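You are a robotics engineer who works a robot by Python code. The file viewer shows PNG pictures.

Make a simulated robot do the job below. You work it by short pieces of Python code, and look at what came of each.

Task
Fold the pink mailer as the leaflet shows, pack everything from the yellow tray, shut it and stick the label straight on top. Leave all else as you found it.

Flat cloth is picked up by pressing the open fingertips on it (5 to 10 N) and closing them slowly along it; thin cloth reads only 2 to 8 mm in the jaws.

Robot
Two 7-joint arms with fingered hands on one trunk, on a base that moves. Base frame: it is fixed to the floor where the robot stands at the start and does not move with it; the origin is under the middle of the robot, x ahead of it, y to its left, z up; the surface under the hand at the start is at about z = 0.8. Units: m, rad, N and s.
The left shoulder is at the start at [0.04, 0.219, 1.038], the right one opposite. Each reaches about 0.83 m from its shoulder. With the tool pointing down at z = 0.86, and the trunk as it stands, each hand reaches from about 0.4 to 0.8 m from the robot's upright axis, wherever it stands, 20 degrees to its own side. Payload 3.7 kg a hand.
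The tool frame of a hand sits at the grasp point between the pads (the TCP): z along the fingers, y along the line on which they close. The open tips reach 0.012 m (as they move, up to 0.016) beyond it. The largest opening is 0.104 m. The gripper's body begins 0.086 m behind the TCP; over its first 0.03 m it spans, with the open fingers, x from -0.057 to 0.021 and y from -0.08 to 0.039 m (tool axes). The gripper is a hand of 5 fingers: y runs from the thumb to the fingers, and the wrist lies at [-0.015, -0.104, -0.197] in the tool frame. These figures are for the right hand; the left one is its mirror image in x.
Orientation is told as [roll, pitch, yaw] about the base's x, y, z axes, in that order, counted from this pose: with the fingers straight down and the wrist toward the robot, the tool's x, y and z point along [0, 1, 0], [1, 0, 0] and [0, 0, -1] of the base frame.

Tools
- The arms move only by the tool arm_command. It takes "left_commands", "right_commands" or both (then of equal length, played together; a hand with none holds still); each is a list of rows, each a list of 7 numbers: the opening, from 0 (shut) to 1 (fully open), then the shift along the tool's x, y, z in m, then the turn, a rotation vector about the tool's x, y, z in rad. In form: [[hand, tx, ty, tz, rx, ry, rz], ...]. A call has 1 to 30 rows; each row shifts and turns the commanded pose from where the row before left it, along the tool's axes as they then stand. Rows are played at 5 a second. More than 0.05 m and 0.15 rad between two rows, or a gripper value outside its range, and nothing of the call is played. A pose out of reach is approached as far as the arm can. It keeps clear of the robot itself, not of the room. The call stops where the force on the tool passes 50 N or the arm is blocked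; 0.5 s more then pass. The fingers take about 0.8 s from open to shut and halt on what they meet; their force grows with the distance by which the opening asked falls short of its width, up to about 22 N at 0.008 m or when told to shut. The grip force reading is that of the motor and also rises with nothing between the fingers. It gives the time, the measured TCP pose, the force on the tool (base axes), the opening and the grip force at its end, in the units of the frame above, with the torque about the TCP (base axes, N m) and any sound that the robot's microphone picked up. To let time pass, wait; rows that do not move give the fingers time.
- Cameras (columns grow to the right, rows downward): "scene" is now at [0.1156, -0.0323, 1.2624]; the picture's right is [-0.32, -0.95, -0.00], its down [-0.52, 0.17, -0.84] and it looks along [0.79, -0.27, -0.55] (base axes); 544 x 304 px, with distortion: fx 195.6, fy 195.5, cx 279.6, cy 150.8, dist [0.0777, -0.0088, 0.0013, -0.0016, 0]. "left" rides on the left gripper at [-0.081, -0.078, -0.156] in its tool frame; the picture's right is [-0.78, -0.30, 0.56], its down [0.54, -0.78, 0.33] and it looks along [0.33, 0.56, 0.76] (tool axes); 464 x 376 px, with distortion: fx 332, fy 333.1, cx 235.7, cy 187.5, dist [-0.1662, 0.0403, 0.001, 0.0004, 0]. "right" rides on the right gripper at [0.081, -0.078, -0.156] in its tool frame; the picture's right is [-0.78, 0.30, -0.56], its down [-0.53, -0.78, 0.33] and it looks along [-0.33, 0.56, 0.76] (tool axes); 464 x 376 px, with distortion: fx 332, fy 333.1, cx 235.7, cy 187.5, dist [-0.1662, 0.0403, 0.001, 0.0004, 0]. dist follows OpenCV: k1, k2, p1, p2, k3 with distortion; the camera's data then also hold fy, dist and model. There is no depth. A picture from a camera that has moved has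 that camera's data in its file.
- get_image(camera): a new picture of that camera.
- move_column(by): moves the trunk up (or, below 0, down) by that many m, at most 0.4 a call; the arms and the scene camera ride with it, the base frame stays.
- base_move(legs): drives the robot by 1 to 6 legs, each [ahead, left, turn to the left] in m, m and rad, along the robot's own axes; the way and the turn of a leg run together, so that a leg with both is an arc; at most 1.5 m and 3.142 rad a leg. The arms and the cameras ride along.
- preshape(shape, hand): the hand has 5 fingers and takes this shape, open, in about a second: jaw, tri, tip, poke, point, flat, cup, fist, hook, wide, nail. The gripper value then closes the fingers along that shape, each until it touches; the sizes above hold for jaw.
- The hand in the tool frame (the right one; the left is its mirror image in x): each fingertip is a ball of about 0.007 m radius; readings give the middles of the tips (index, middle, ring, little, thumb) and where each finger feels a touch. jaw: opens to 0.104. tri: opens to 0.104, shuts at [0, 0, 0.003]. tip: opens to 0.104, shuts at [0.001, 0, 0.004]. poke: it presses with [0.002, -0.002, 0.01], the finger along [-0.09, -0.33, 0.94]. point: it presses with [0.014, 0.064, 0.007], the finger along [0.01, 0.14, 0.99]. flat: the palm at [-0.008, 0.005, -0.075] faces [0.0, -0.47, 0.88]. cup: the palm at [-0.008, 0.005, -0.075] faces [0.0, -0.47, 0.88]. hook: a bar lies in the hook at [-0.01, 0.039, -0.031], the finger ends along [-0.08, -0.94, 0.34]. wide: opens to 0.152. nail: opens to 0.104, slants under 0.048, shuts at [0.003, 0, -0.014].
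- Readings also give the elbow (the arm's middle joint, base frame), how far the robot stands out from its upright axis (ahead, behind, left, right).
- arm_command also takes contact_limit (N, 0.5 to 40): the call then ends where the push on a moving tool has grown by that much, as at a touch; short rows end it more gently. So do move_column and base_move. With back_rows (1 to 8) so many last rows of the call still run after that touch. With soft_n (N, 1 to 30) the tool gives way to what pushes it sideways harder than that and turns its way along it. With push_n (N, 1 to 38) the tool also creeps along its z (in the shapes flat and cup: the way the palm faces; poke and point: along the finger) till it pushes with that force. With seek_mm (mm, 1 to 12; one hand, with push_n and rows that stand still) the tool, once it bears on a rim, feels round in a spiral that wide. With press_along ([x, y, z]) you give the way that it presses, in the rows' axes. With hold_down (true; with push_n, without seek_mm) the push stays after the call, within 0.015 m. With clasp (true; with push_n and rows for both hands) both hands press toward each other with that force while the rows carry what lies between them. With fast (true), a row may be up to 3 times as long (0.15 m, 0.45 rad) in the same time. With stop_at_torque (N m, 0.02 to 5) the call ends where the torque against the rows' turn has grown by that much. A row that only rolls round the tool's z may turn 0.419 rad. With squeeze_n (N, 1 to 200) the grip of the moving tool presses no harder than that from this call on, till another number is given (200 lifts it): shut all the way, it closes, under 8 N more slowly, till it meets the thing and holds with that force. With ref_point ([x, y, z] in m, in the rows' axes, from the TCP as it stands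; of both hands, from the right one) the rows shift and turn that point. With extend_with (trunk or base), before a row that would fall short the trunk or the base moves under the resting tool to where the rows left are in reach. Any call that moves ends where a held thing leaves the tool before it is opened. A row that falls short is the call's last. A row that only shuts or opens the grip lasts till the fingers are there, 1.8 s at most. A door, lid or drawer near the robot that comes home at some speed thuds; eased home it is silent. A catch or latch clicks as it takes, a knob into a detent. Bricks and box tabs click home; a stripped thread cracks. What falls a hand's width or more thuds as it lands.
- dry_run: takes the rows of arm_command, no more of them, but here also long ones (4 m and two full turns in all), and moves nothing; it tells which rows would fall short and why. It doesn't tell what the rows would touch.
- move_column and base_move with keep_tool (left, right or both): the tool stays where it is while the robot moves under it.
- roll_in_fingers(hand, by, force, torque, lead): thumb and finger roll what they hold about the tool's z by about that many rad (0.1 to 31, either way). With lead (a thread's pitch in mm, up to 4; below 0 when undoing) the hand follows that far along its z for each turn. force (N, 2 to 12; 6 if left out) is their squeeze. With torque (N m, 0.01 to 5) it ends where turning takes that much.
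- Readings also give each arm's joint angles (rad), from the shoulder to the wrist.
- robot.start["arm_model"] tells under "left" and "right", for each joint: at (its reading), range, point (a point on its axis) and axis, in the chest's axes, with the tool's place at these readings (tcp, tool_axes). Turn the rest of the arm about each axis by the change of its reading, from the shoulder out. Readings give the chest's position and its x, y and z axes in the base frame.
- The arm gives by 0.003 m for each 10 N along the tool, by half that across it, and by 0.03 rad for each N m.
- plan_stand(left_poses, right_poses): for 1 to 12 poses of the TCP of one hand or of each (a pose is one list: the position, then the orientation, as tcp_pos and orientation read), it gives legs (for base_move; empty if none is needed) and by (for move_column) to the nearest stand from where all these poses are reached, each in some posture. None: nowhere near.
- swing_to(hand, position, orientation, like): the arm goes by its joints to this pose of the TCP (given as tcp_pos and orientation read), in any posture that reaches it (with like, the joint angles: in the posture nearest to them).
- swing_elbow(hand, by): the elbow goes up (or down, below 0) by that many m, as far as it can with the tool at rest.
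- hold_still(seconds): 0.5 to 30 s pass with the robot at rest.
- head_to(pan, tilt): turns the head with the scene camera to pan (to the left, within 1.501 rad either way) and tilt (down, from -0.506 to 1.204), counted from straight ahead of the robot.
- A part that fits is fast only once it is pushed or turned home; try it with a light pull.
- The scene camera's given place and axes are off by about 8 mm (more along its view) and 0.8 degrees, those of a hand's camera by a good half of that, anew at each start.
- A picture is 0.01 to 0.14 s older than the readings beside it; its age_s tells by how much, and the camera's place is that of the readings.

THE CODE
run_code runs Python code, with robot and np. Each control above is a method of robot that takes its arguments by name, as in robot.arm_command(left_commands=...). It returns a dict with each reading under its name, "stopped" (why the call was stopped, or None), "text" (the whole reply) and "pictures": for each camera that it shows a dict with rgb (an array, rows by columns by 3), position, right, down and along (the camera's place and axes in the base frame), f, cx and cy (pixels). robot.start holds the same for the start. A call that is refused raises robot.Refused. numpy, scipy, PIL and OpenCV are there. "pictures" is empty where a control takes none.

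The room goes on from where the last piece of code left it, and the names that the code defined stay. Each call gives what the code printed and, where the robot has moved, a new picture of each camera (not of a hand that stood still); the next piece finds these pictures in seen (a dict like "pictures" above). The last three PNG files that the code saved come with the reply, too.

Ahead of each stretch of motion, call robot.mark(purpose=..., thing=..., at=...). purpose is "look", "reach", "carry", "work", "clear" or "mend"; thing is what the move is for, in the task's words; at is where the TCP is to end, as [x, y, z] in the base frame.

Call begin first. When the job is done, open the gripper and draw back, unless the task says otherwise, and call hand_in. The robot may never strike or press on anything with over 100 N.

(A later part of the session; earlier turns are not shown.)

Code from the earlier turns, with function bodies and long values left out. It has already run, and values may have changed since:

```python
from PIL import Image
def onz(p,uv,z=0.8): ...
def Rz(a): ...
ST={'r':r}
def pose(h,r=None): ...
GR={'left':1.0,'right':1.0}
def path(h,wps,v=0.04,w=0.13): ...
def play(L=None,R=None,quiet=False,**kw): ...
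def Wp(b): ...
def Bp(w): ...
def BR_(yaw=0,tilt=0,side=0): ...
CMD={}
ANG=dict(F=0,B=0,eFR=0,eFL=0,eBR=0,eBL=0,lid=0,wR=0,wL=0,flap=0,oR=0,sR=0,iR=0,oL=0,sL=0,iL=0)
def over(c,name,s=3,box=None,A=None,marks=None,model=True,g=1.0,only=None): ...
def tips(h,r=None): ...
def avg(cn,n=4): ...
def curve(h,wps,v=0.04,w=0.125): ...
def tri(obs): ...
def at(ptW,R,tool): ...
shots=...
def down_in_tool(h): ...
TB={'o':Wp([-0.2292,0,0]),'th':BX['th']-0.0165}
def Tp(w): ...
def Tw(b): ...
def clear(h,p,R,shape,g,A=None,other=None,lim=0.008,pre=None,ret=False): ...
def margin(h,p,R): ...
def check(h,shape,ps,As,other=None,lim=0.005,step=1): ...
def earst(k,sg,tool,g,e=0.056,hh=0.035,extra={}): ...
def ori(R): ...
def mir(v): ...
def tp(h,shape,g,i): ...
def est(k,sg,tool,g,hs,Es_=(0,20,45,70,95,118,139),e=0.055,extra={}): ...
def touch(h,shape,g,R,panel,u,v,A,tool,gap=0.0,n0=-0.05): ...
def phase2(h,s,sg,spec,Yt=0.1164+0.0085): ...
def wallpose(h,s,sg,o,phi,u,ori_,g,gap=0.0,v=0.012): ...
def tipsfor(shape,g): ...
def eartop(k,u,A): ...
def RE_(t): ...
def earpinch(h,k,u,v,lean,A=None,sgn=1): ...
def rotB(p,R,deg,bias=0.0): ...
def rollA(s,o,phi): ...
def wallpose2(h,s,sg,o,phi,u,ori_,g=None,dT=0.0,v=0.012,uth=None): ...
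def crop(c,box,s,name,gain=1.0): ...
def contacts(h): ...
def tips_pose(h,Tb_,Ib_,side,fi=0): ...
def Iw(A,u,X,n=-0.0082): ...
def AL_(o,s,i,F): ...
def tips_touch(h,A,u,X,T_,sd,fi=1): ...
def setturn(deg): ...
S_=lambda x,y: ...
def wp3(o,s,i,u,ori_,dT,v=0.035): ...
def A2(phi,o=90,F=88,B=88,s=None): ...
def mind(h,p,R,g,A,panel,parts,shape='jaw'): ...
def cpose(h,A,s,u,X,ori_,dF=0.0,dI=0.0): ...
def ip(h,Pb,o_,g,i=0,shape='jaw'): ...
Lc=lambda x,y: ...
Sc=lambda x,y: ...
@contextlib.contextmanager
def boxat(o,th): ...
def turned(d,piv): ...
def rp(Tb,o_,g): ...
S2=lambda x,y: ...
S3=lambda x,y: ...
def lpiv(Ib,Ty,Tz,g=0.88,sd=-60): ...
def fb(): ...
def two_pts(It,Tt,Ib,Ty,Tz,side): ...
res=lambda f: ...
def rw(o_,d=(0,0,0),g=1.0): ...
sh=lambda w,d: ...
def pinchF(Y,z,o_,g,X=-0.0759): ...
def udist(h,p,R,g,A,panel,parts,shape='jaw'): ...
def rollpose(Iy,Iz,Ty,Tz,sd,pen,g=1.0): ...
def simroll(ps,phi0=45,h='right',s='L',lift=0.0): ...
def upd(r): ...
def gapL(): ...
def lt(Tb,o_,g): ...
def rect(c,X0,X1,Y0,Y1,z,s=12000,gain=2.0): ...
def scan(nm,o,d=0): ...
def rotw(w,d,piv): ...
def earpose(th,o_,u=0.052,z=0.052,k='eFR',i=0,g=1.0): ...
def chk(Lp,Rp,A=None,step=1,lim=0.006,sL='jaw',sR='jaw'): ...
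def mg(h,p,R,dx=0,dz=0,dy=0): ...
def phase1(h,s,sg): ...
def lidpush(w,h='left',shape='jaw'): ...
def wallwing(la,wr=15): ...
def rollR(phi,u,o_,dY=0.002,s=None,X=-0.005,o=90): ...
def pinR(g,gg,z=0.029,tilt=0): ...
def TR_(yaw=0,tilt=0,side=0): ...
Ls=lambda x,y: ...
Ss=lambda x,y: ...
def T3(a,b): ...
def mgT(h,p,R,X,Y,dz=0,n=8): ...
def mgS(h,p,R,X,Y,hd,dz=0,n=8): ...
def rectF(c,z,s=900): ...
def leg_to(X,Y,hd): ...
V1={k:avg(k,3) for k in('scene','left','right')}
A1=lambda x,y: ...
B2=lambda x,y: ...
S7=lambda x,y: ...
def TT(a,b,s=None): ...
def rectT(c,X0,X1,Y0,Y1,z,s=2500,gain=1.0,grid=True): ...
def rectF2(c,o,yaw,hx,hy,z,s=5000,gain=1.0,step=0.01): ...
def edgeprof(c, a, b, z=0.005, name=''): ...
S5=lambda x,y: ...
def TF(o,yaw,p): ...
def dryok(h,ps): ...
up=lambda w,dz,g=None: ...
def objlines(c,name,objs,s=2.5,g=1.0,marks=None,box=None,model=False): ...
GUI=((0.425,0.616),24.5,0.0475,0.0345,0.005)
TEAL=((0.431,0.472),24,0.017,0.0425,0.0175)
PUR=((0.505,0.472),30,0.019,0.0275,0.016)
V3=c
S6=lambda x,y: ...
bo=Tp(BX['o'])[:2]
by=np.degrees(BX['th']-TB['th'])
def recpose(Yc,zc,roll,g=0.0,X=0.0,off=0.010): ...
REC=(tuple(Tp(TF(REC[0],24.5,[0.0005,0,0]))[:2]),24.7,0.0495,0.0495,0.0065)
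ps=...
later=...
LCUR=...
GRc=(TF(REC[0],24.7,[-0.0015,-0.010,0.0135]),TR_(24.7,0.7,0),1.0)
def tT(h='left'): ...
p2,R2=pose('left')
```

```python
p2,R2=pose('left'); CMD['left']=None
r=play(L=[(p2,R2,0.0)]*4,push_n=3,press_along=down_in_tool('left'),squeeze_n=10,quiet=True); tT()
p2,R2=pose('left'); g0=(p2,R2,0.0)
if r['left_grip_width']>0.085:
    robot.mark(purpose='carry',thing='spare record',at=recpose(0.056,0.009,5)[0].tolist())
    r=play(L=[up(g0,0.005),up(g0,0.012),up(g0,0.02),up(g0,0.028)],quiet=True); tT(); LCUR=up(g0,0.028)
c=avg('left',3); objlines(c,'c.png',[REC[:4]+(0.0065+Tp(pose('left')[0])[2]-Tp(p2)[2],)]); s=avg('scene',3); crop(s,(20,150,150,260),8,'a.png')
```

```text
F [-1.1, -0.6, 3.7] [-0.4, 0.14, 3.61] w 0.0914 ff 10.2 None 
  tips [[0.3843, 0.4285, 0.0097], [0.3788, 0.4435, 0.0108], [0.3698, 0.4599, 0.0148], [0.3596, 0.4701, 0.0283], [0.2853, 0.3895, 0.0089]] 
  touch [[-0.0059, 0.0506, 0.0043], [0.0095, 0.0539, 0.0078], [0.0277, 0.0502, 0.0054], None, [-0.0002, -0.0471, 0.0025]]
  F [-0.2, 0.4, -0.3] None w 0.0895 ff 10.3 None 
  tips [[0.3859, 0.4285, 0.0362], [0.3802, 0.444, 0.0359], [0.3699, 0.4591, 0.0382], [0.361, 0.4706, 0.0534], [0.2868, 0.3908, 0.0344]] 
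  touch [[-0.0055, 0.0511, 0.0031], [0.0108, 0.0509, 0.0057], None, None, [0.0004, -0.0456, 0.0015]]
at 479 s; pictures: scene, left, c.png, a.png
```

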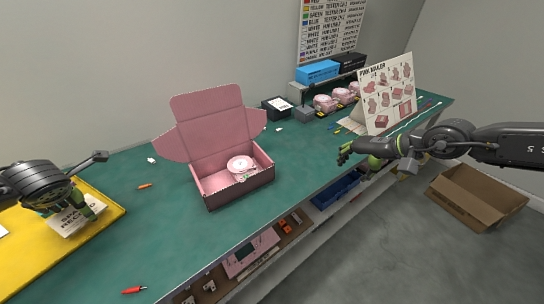

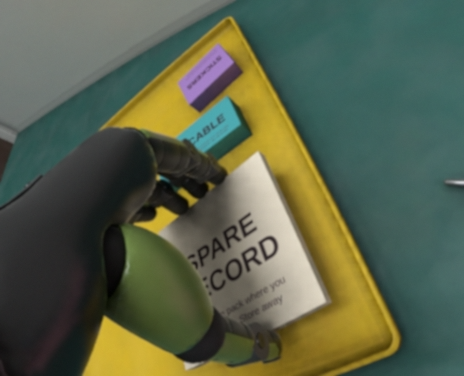

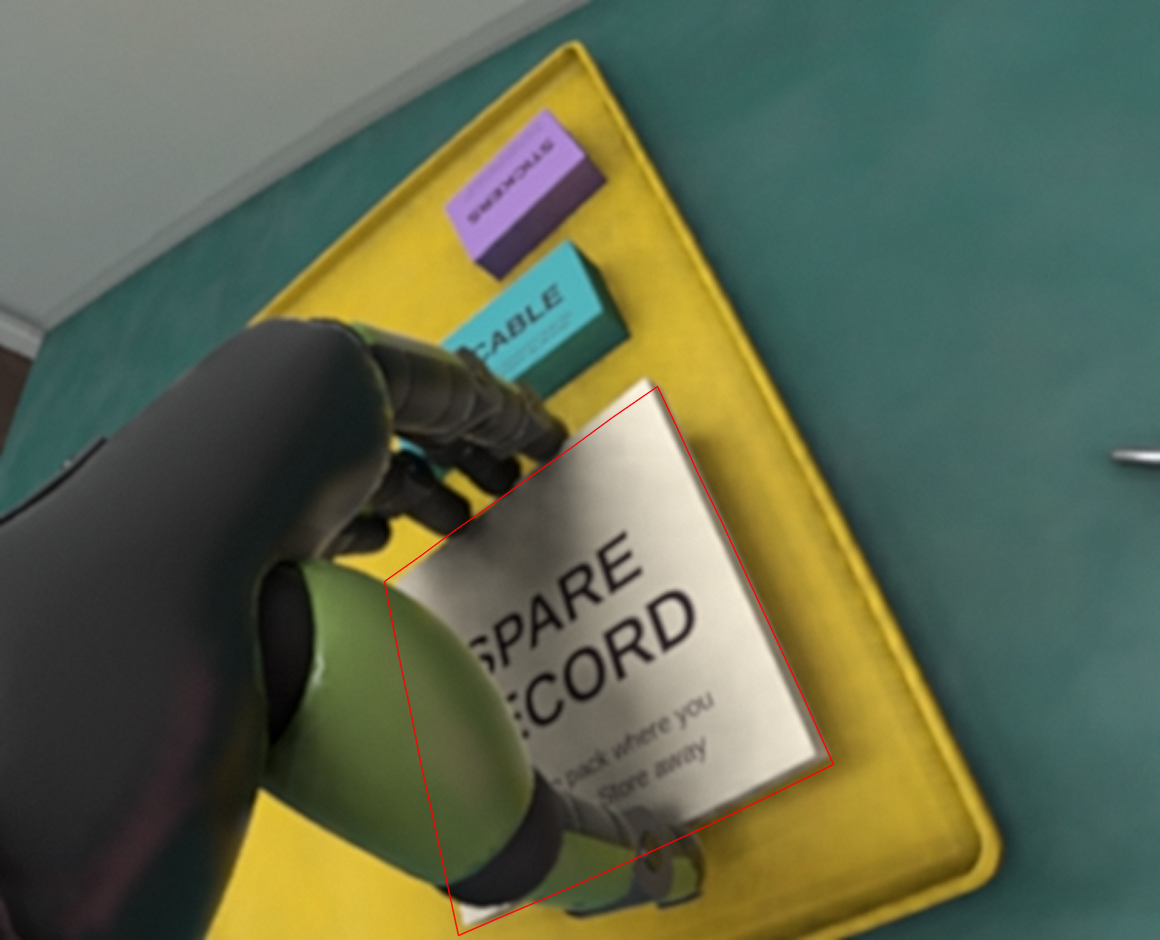

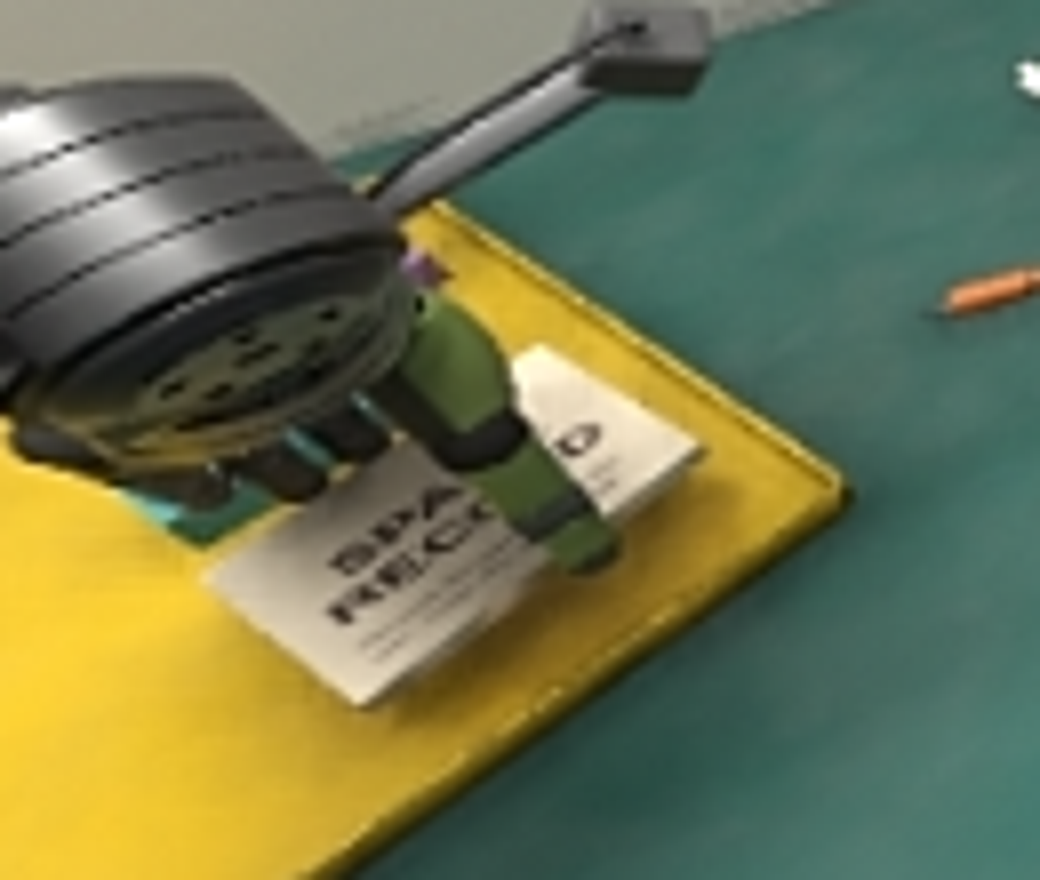

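```python
def recpose(Yc,zc,roll,g=0.0,X=0.001):
    R=BR_(0,0,roll); return (at(Wp([X,Yc,zc]),R,[0.011,0.0025,0.006]),R,g)
CMD['left']=LCUR[:2]
ps=curve('left',[(Tw([0.315,0.40,0.085]),TR_(22,0,3),0.0),(Tw([0.225,0.27,0.135]),TR_(10,0,12),0.0),recpose(0.085,0.135,26,X=-0.003),recpose(0.061,0.108,28)],v=0.03,w=0.1); chk([(w[0],w[1],0.93) for w in ps],None,lim=0.01); print(len(ps))
if dryok('left',ps+[recpose(0.060,0.072,28),recpose(0.056,0.05,24),recpose(0.056,0.009,5)]):
    r=play(L=ps); LCUR=ps[-1]; tT()
C={k:avg(k,3) for k in('scene','left')}; over(C['scene'],'a.png',6,(130,80,330,230)); over(C['left'],'c.png',2.5)
```

```text
15
  off left [0.004  0.0245 0.026 ] 0.036
t 482.6 stopped: stopped in row 15 (left hand): the held thing left the tool; the commanded pose is now the measured one
  left [0.666  0.0334 0.9361] [ 0.455  0.009 -0.307] F [0.5, 0.4, 0.1] T [-0.02, 0.04, -0.03] w 0.0678 ff 0.1
  > left joints allow a turn about the tool's z of: [2.618, -1.222]
  > stopped in row 15 (left hand): the held thing left the tool; the commanded pose is now the measured one
  F [0.5, 0.4, 0.1] None w 0.0678 ff 0.1 stopped in row 15 (left hand): the held thing left the tool; the commanded pose is now the measured one 
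  tips [[0.2557, 0.0879, 0.1282], [0.2567, 0.1033, 0.1342], [0.2605, 0.116, 0.1461], [0.2545, 0.1239, 0.1635], [0.176, 0.0984, 0.1323]] 
  touch None
at 483 s; pictures: scene, left, a.png, c.png
```

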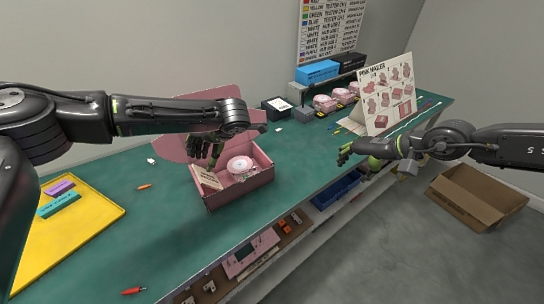

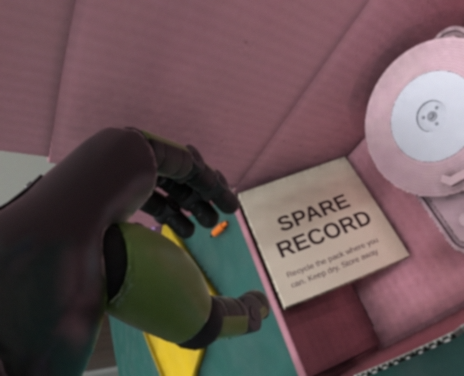

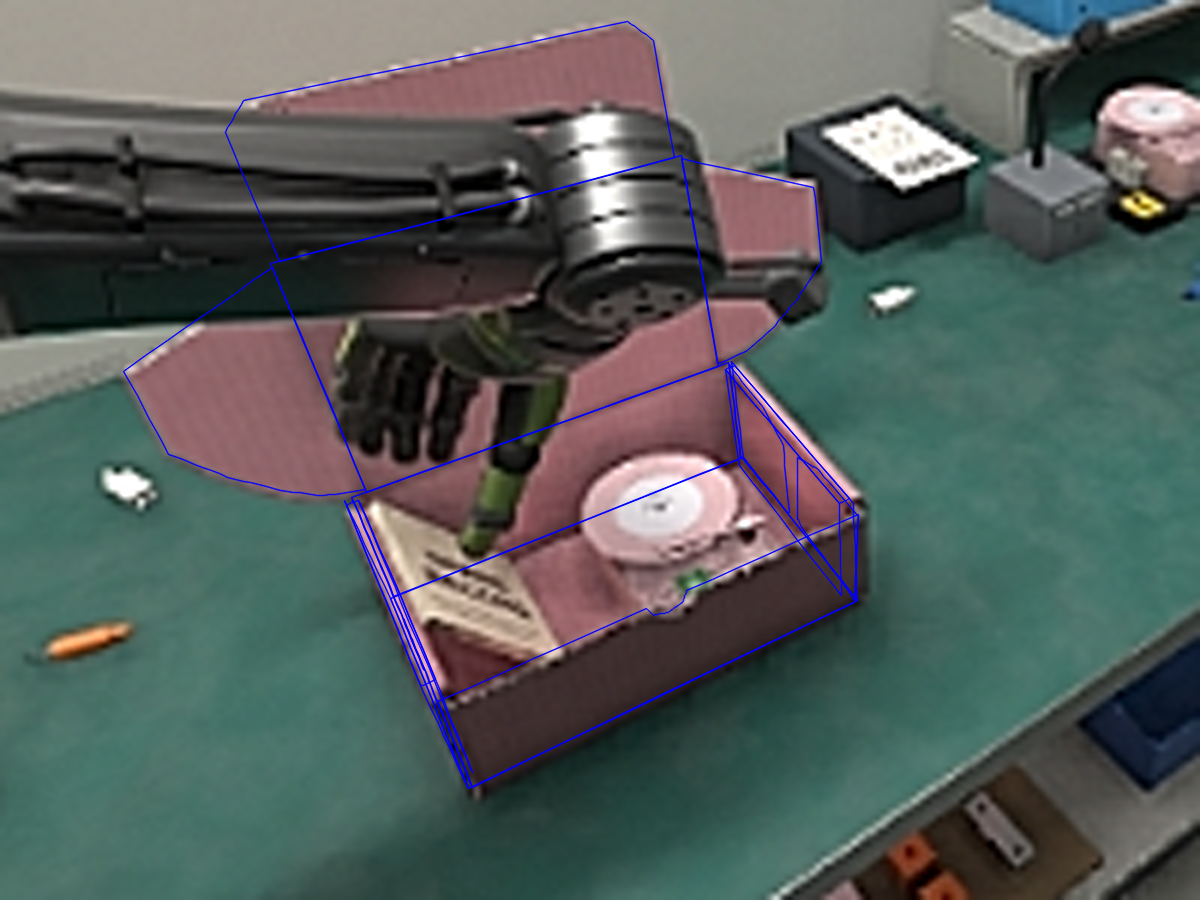

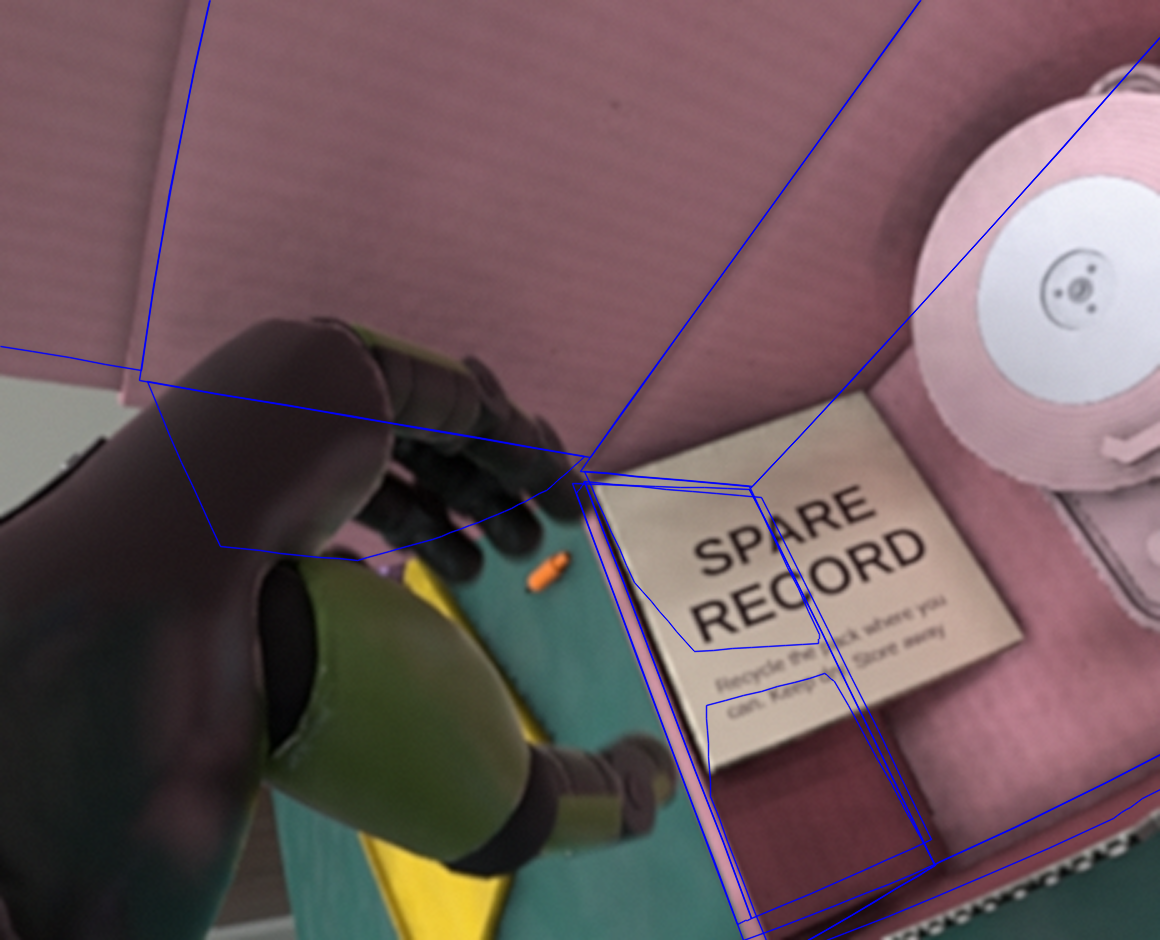

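```python
GR['left']=0.65; LCUR=(*pose('left'),0.65)
for nm,uv,z in [('bot front',(1025,637),0.0047),('bot back',(863,390),0.0047)]: print(nm,Bp(np.ravel(onz(C['left'],Lc(*uv),0.8019+z))).round(4))
for nm,a,b in [('top front',(708,772),(425,620)),('top back',(598,483),(376,500))]: print(nm,Bp(tri([(C['left'],Lc(*a)),(C['scene'],S6(*b))])[0]).round(4))
print('disc',Bp(np.ravel(onz(C['left'],Lc(1080,290),0.8019+0.0485))).round(4))
for o_ in [(-90,-15,0),(-90,-22,0),(-75,-22,3)]:
  for z in (0.10,0.06,0.03):
    w=ip('left',[0.005,0.092,z],o_,1.0); print(o_,z,margin('left',*w[:2]),clear('left',*w[:2],'jaw',1.0,lim=0.008))
```

```text
bot front [-0.0317  0.0468  0.0047]
bot back [0.0666 0.0488 0.0047]
top front [-0.034   0.1056  0.0842]
top back [0.0635 0.1036 0.0851]
disc [ 0.0147 -0.0343  0.0485]
(-90, -15, 0) 0.1 0.41 
(-90, -15, 0) 0.06 0.50 
(-90, -15, 0) 0.03 0.57 index1/iL- 5, index1/sL+ 5, index1/sL- 6, ring1/iL- 6, middle1/iL- 6, ring1/sL- 6, middle1/sL+ 6, middle1/sL- 7, index2/iL- 7, ring1/sL+ 7, little1/iL- 7, little1/sL- 7
(-90, -22, 0) 0.1 0.30 
(-90, -22, 0) 0.06 0.39 
(-90, -22, 0) 0.03 0.45 
(-75, -22, 3) 0.1 0.33 
(-75, -22, 3) 0.06 0.42 ring2/iL- 6, ring2/sL+ 6, ring2/sL- 6, ring3/iL- 6, ring3/sL+ 7, middle3/iL- 8
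(-75, -22, 3) 0.03 0.48 little1/iL- 4, little1/sL- 4, little2/iL- 5, little2/sL- 5, ring1/iL- 5, ring1/sL+ 6, ring2/iL- 6, ring1/sL- 6, ring3/iL- 6, middle3/iL- 8, ring1/eBL+ 8
at 483 s; pictures: none, as the robot has not moved
```

```python
CMD['left']=None
M0=ip('left',[0.005,0.091,0.102],(-88,-18,2),1.0); M1=ip('left',[0.005,0.0915,0.062],(-88,-18,2),1.0); M2=ip('left',[0.005,0.091,0.035],(-88,-18,2),1.0)
ps=curve('left',[ip('left',[0.02,0.085,0.135],(-45,-6,12),0.9),M0],v=0.02); chk(ps,None,lim=0.008)
if dryok('left',ps+[M1,M2]):
    robot.mark(purpose='mend',thing='spare record (lay it flat in the box)',at=M2[0].tolist())
    r=play(L=ps,squeeze_n=200,quiet=True); CMD['left']=M0[:2]
    r=play(L=path('left',[M1],v=0.006),contact_limit=7); fb(); LCUR=(*pose('left'),1.0); print(Bp(tips('left')).round(3))
C={k:avg(k,3) for k in('scene','left')}; over(C['scene'],'a.png',6,(130,80,330,230)); over(C['left'],'c.png',2.5)
```

```text
t 491.2 stopped: None
  left [0.7019 0.0982 0.8832] [ 0.035  0.308 -1.848] F [-0.7, 0.6, 0.6] T [0.02, 0.01, -0.01] w 0.1038 ff 0.1
  > left joints allow a turn about the tool's z of: [2.269, -3.491]
FL [-0.9  0.4  0.6] FR [-0.1  0.6 -0.7]
 cL None 
 cR None
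[[0.006 0.091 0.061]
 [0.022 0.092 0.06 ]
 [0.038 0.089 0.064]
 [0.053 0.086 0.083]
 [0.006 0.203 0.098]]
at 491 s; pictures: scene, left, a.png, c.png
```

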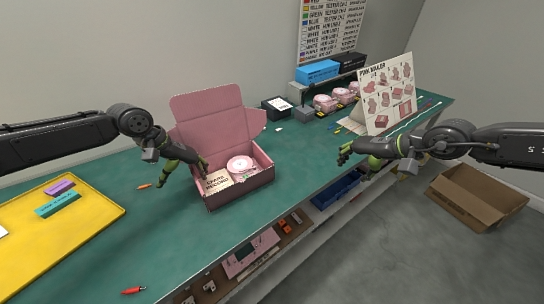

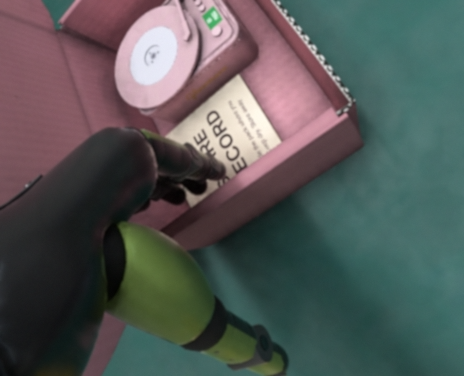

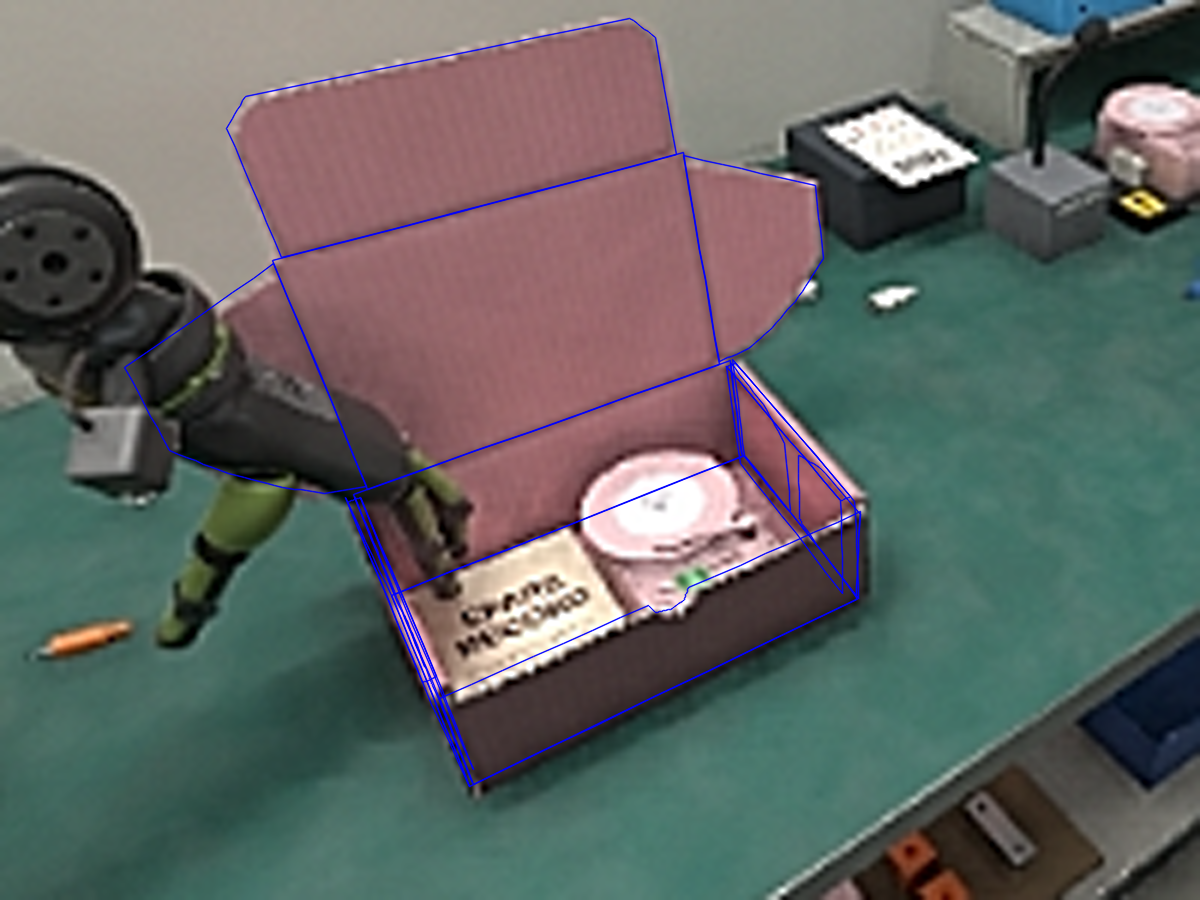

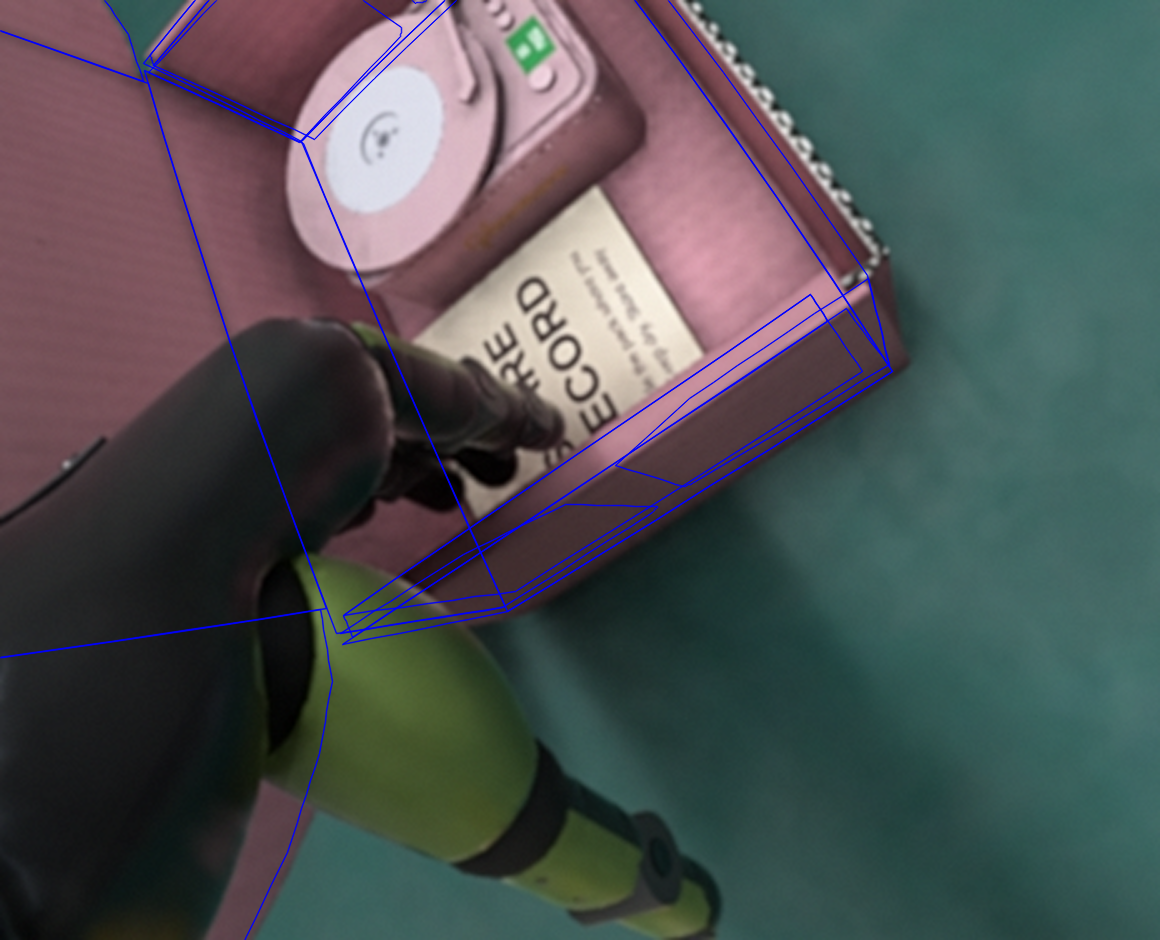

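```python
C={k:avg(k,6) for k in('scene','left')}
Image.fromarray(np.hstack([rectF2(C['left'],bo,by,0.085,0.12,0.0065,3000,1.3),rectF2(C['scene'],bo,by,0.085,0.12,0.0065,3000,1.0)])).save('a.png')
```

```text
at 491 s; pictures: a.png
```

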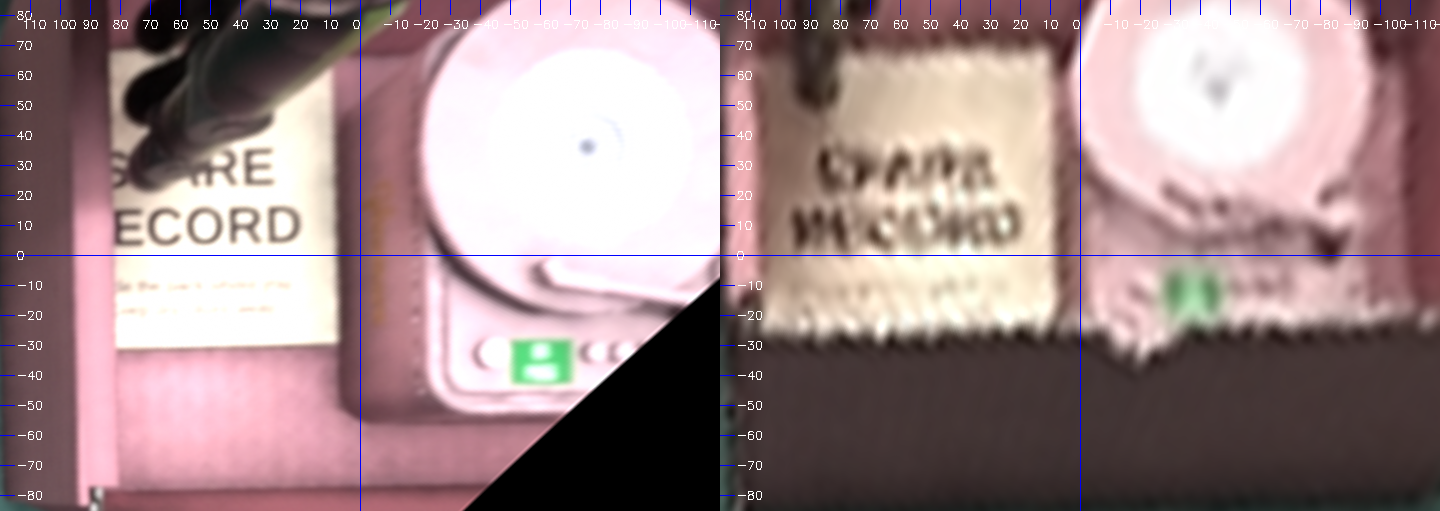

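```python
CMD['left']=None
GG=(TF(GUI[0],24.5,[0.0,-0.002,0.0135]),TR_(24.5,0.7,0),1.0)
ps=curve('left',[ip('left',[0.0,0.092,0.11],(-86,-15,2),1.0),(Tw([0.22,0.30,0.125]),TR_(-50,-3,0),1.0),(Tw([0.36,0.54,0.085]),TR_(5,0,0),1.0),up(GG,0.022)],v=0.036); chk(ps,None,lim=0.008); print(len(ps))
if dryok('left',ps):
    robot.mark(purpose='reach',thing='user guide',at=GG[0].tolist()); r=play(L=ps,quiet=True); LCUR=ps[-1]
    r=upd(robot.preshape(shape='tri',hand='left')); print(r['left_fingertips'],r['left_grip_width'],Tp(pose('left')[0]),Tp(LCUR[0]))
    c=avg('left',3); objlines(c,'c.png',[GUI,TEAL,PUR],marks=[GG[0]+GG[1]@tp('left','jaw',1,i)-[0,0,0.003] for i in (0,1,4)]); V5=c
    Image.fromarray(rectF2(c,GUI[0],24.5,0.08,0.08,0.0055,4500,1.0)).save('a.png')
```

```text
19
[[-0.0078, 0.0562, 0.0036], [0.0095, 0.0587, 0.0041], [0.0245, -0.0071, -0.0532], [0.0368, -0.0091, -0.0557], [-0.0008, -0.0596, 0.0012]] 0.103 [0.4271 0.616  0.0379] [0.4258 0.6142 0.0355]
at 497 s; pictures: scene, left, c.png, a.png
```

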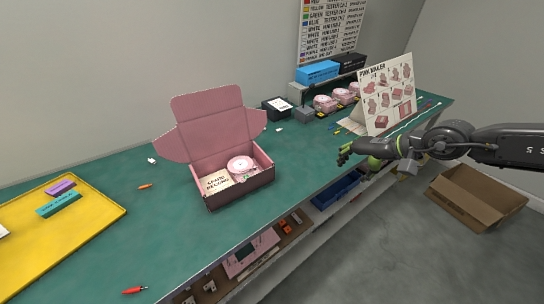

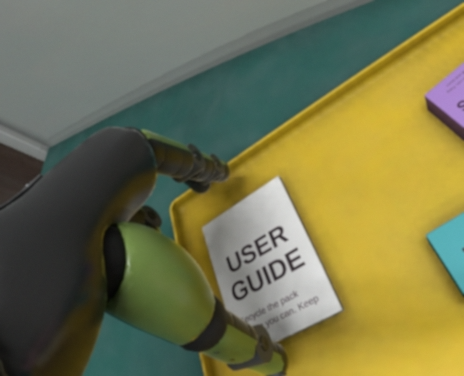

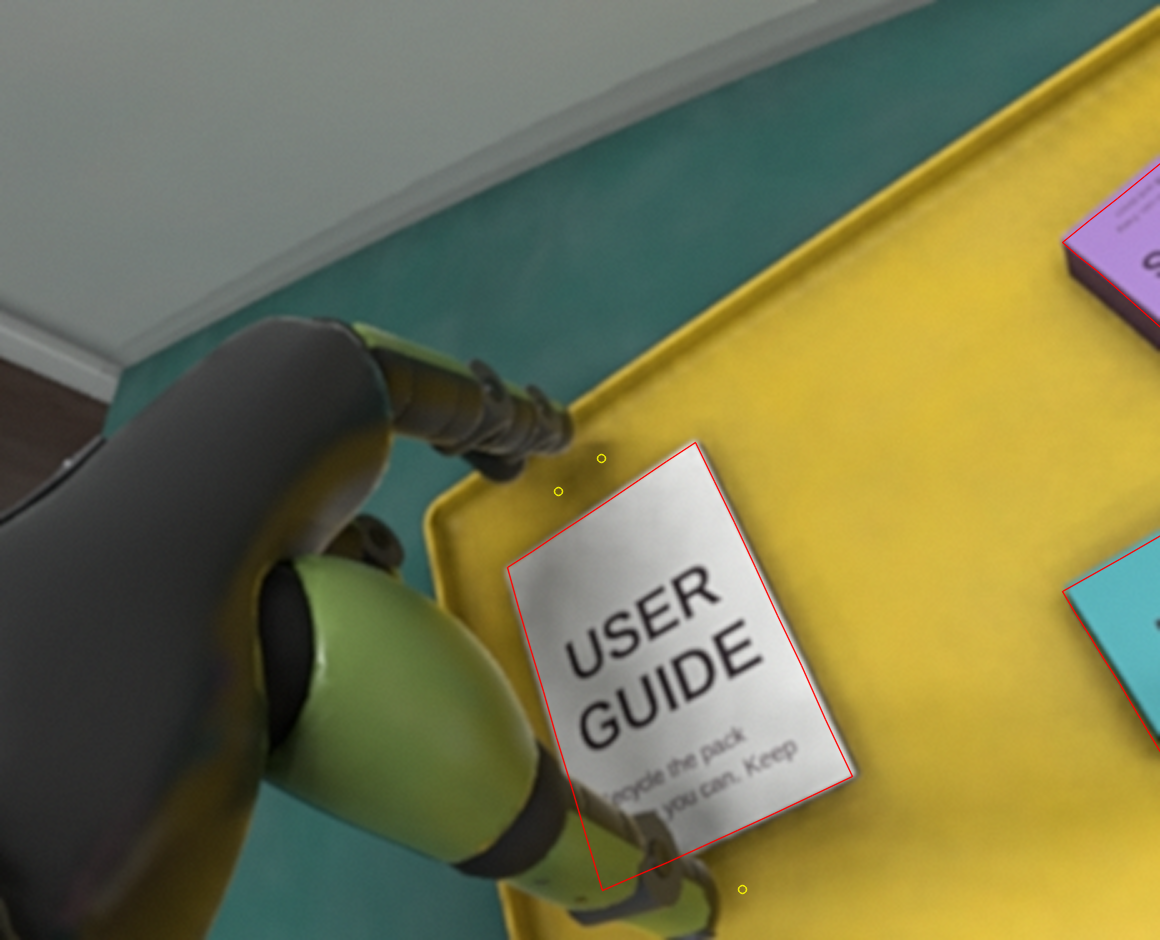

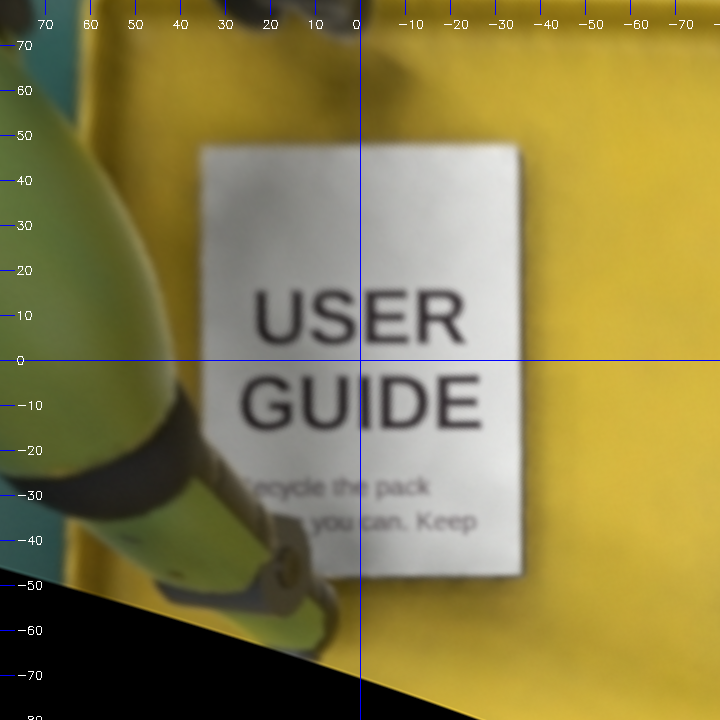

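```python
CMD['left']=None; GR['left']=1.0
GG=(TF(GUI[0],24.5,[0.0,-0.001,0.013]),TR_(24.5,0.7,0),1.0)
r=play(L=path('left',[up(GG,0.003)],v=0.008)+[GG],quiet=True)
p2,R2=pose('left'); r=play(L=[(p2,R2,1.0)]*3,push_n=4,press_along=down_in_tool('left'),quiet=True); tT()
p2,R2=pose('left'); r=play(L=[(p2,R2,0.0)]*4,push_n=3,press_along=down_in_tool('left'),squeeze_n=7,quiet=True); tT()
p2,R2=pose('left'); g0=(p2,R2,0.0)
if r['left_grip_width']>0.082:
    robot.mark(purpose='carry',thing='user guide',at=Wp([0.005,0.056,0.02]).tolist())
    r=play(L=[up(g0,0.005),up(g0,0.012),up(g0,0.02)],quiet=True); tT(); LCUR=up(g0,0.02)
c=avg('left',2); objlines(c,'c.png',[GUI[:4]+(0.0055+Tp(pose('left')[0])[2]-Tp(p2)[2],)])
```

```text
F [-0.4, 0.2, 3.5] [-0.54, 0.17, 2.46] w 0.1022 ff 0.0 None 
  tips [[0.4795, 0.6295, 0.0094], [0.4746, 0.6463, 0.0091], [0.4069, 0.6322, 0.0672], [0.4021, 0.6419, 0.0748], [0.3713, 0.5876, 0.01]] 
  touch [None, [0.0098, 0.0617, 0.0112], None, None, [0.0004, -0.0593, 0.0088]]
  F [-1.9, -0.2, 4.1] [0.77, 0.08, 3.9] w 0.0924 ff 5.3 None 
  tips [[0.4775, 0.628, 0.0086], [0.469, 0.6445, 0.0089], [0.4087, 0.6339, 0.0686], [0.4027, 0.6432, 0.0746], [0.3754, 0.5919, 0.0088]] 
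  touch [[-0.0084, 0.047, 0.0064], [0.0099, 0.0509, 0.0105], None, None, [-0.0004, -0.0517, 0.0068]]
  F [0.4, -0.3, 0.1] None w 0.0911 ff 7.1 None 
  tips [[0.4721, 0.6259, 0.0271], [0.4663, 0.6429, 0.0285], [0.4082, 0.6336, 0.0957], [0.4029, 0.6443, 0.1004], [0.3806, 0.5937, 0.0269]] 
  touch [None, [0.0063, 0.0508, 0.0109], None, None, [-0.0001, -0.0444, 0.0067]]
at 501 s; pictures: scene, left, c.png
```

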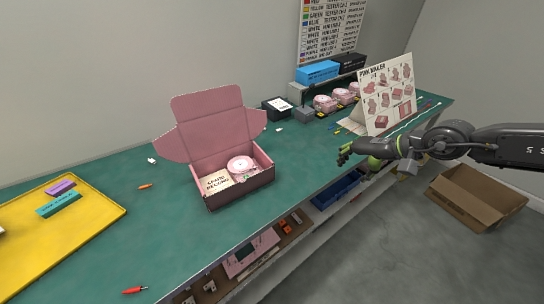

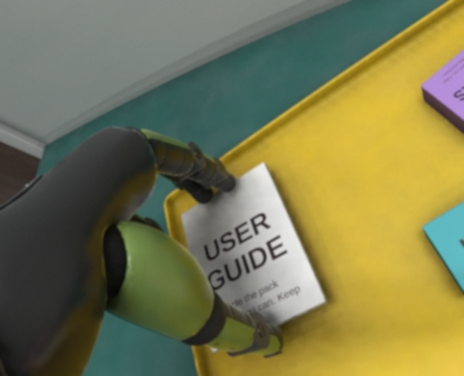

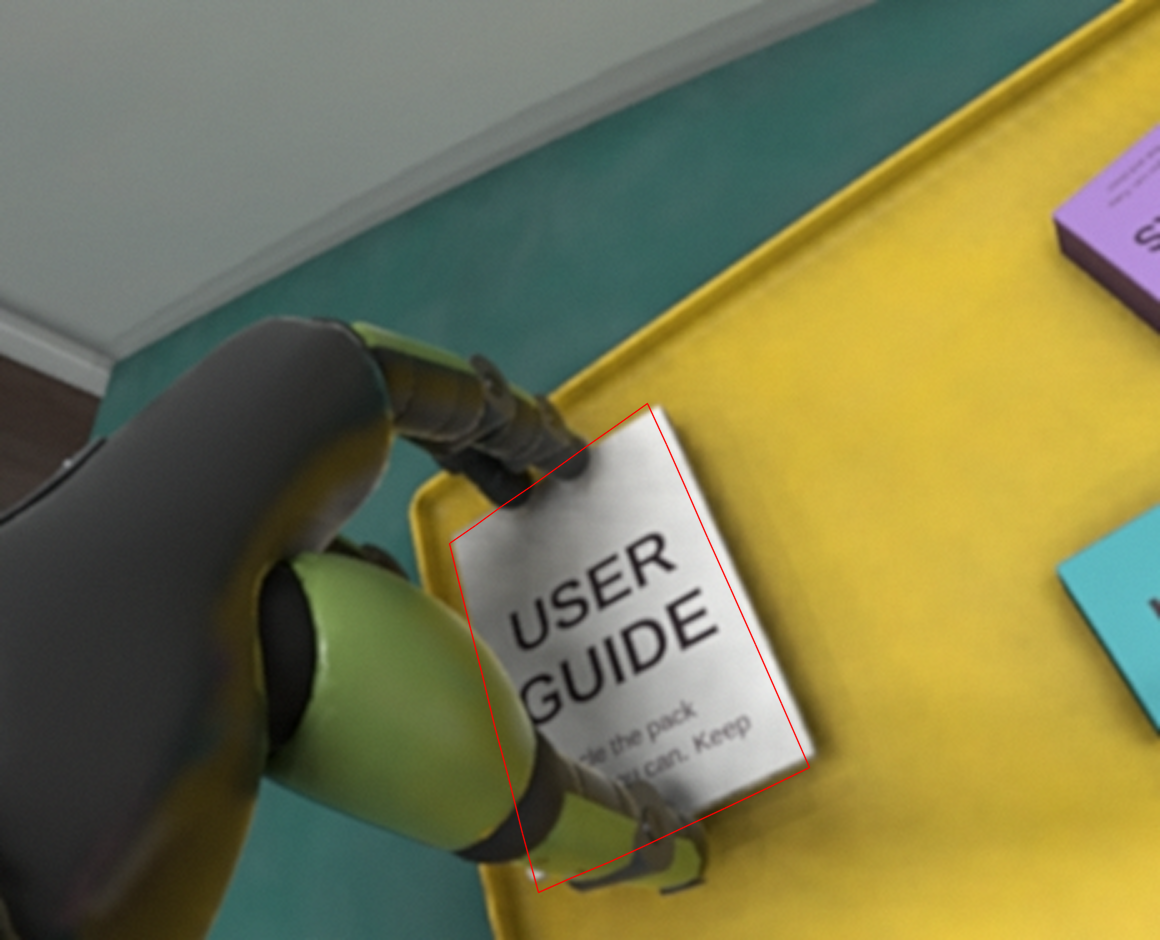

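```python
CMD['left']=None
GT=(TF(TEAL[0],24.3,[-0.003,0.020,0.029]),TR_(24.5,0.7,0),0.0)
ps=curve('left',[up(LCUR,0.014),up(GT,0.014),GT],v=0.022)
if dryok('left',ps):
    robot.mark(purpose='mend',thing='user guide (grip it deeper)',at=GT[0].tolist())
    r=play(L=ps,quiet=True); tT(); LCUR=GT
c=avg('left',2); objlines(c,'c.png',[(tuple(Tp(TF(TEAL[0],24.3,[0,0.020,0]))[:2]),24.5,0.0475,0.0345,0.0205),TEAL,PUR]); s=avg('scene',3); crop(s,(0,150,130,260),8,'a.png')
```

```text
F [1.3, 1.4, 5.8] None w 0.0921 ff 7.0 None 
  tips [[0.4666, 0.4997, 0.0294], [0.4622, 0.5174, 0.0304], [0.4044, 0.5092, 0.0983], [0.3979, 0.5191, 0.1038], [0.3748, 0.4681, 0.0291]] 
  touch [[-0.0095, 0.0488, 0.0113], [0.0082, 0.0508, 0.0116], None, None, [0.0005, -0.0435, 0.0043]]
at 504 s; pictures: scene, left, c.png, a.png
```

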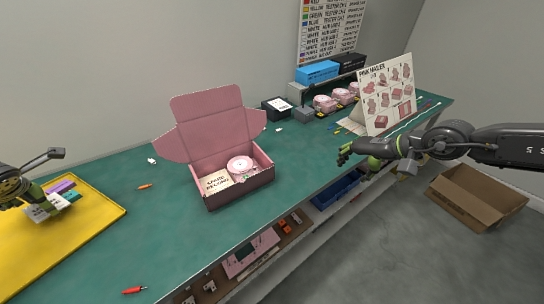

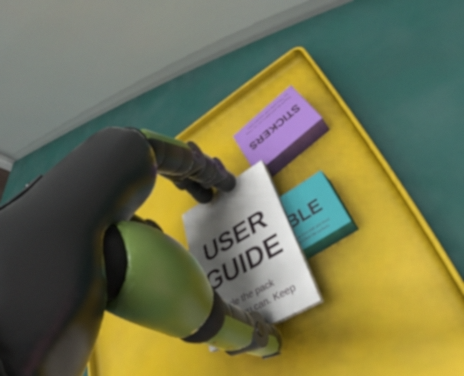

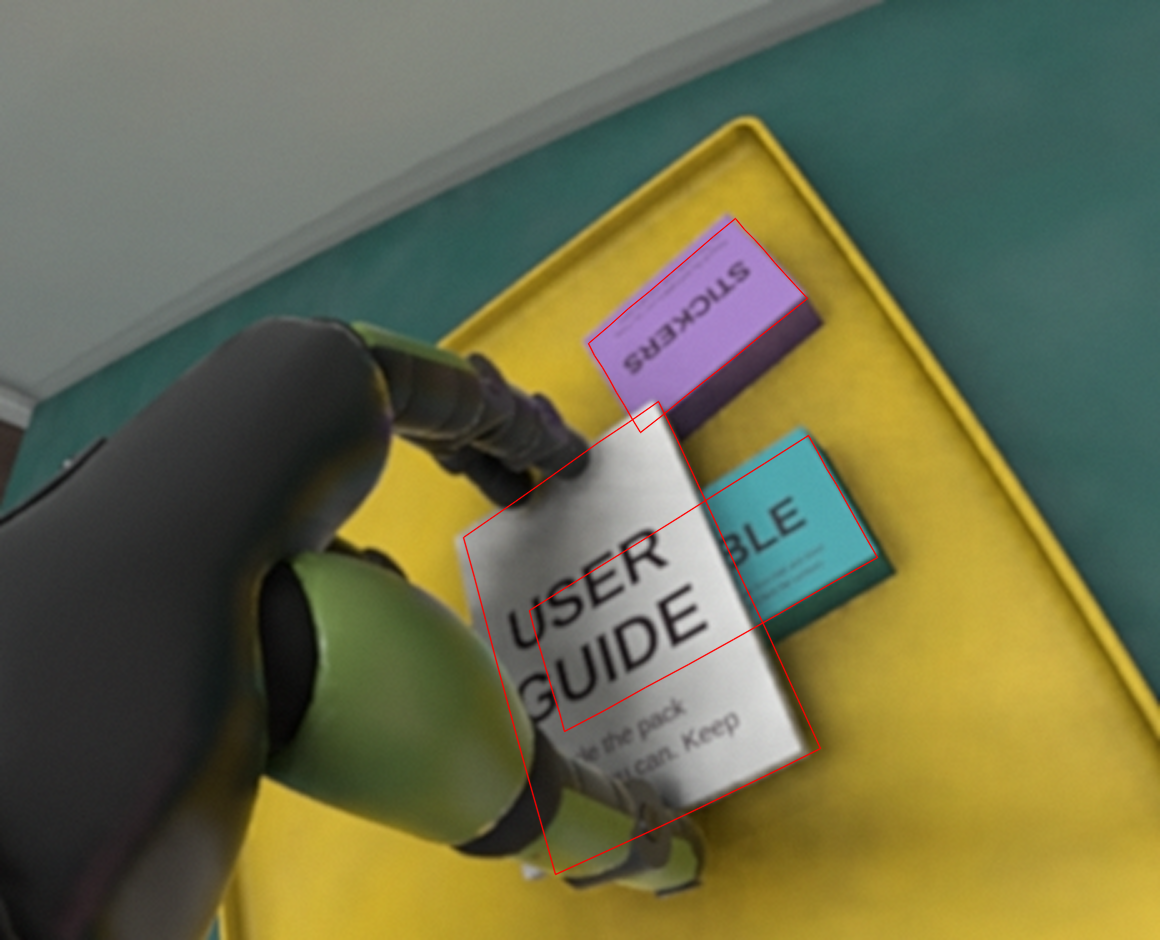

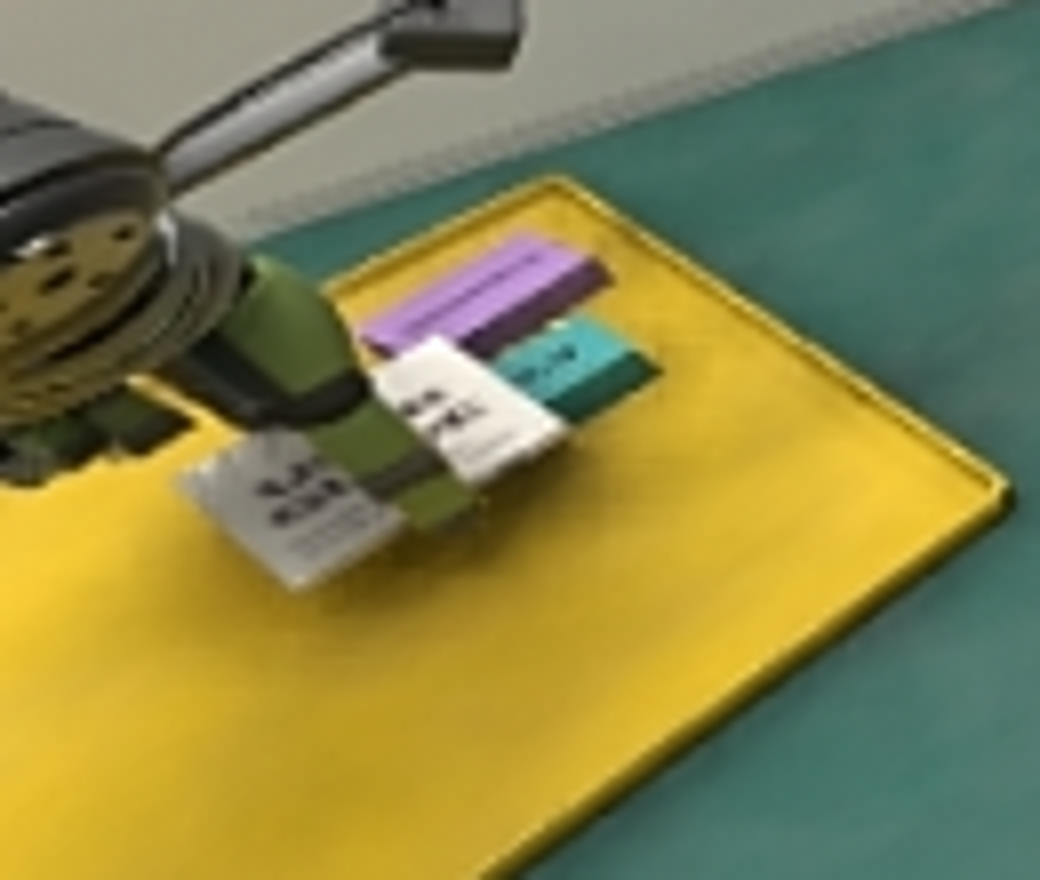

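```python
import time
shots(box=(150,90,450,290))
```

```text
at 504 s; pictures: a.png, b.png, c.png
```

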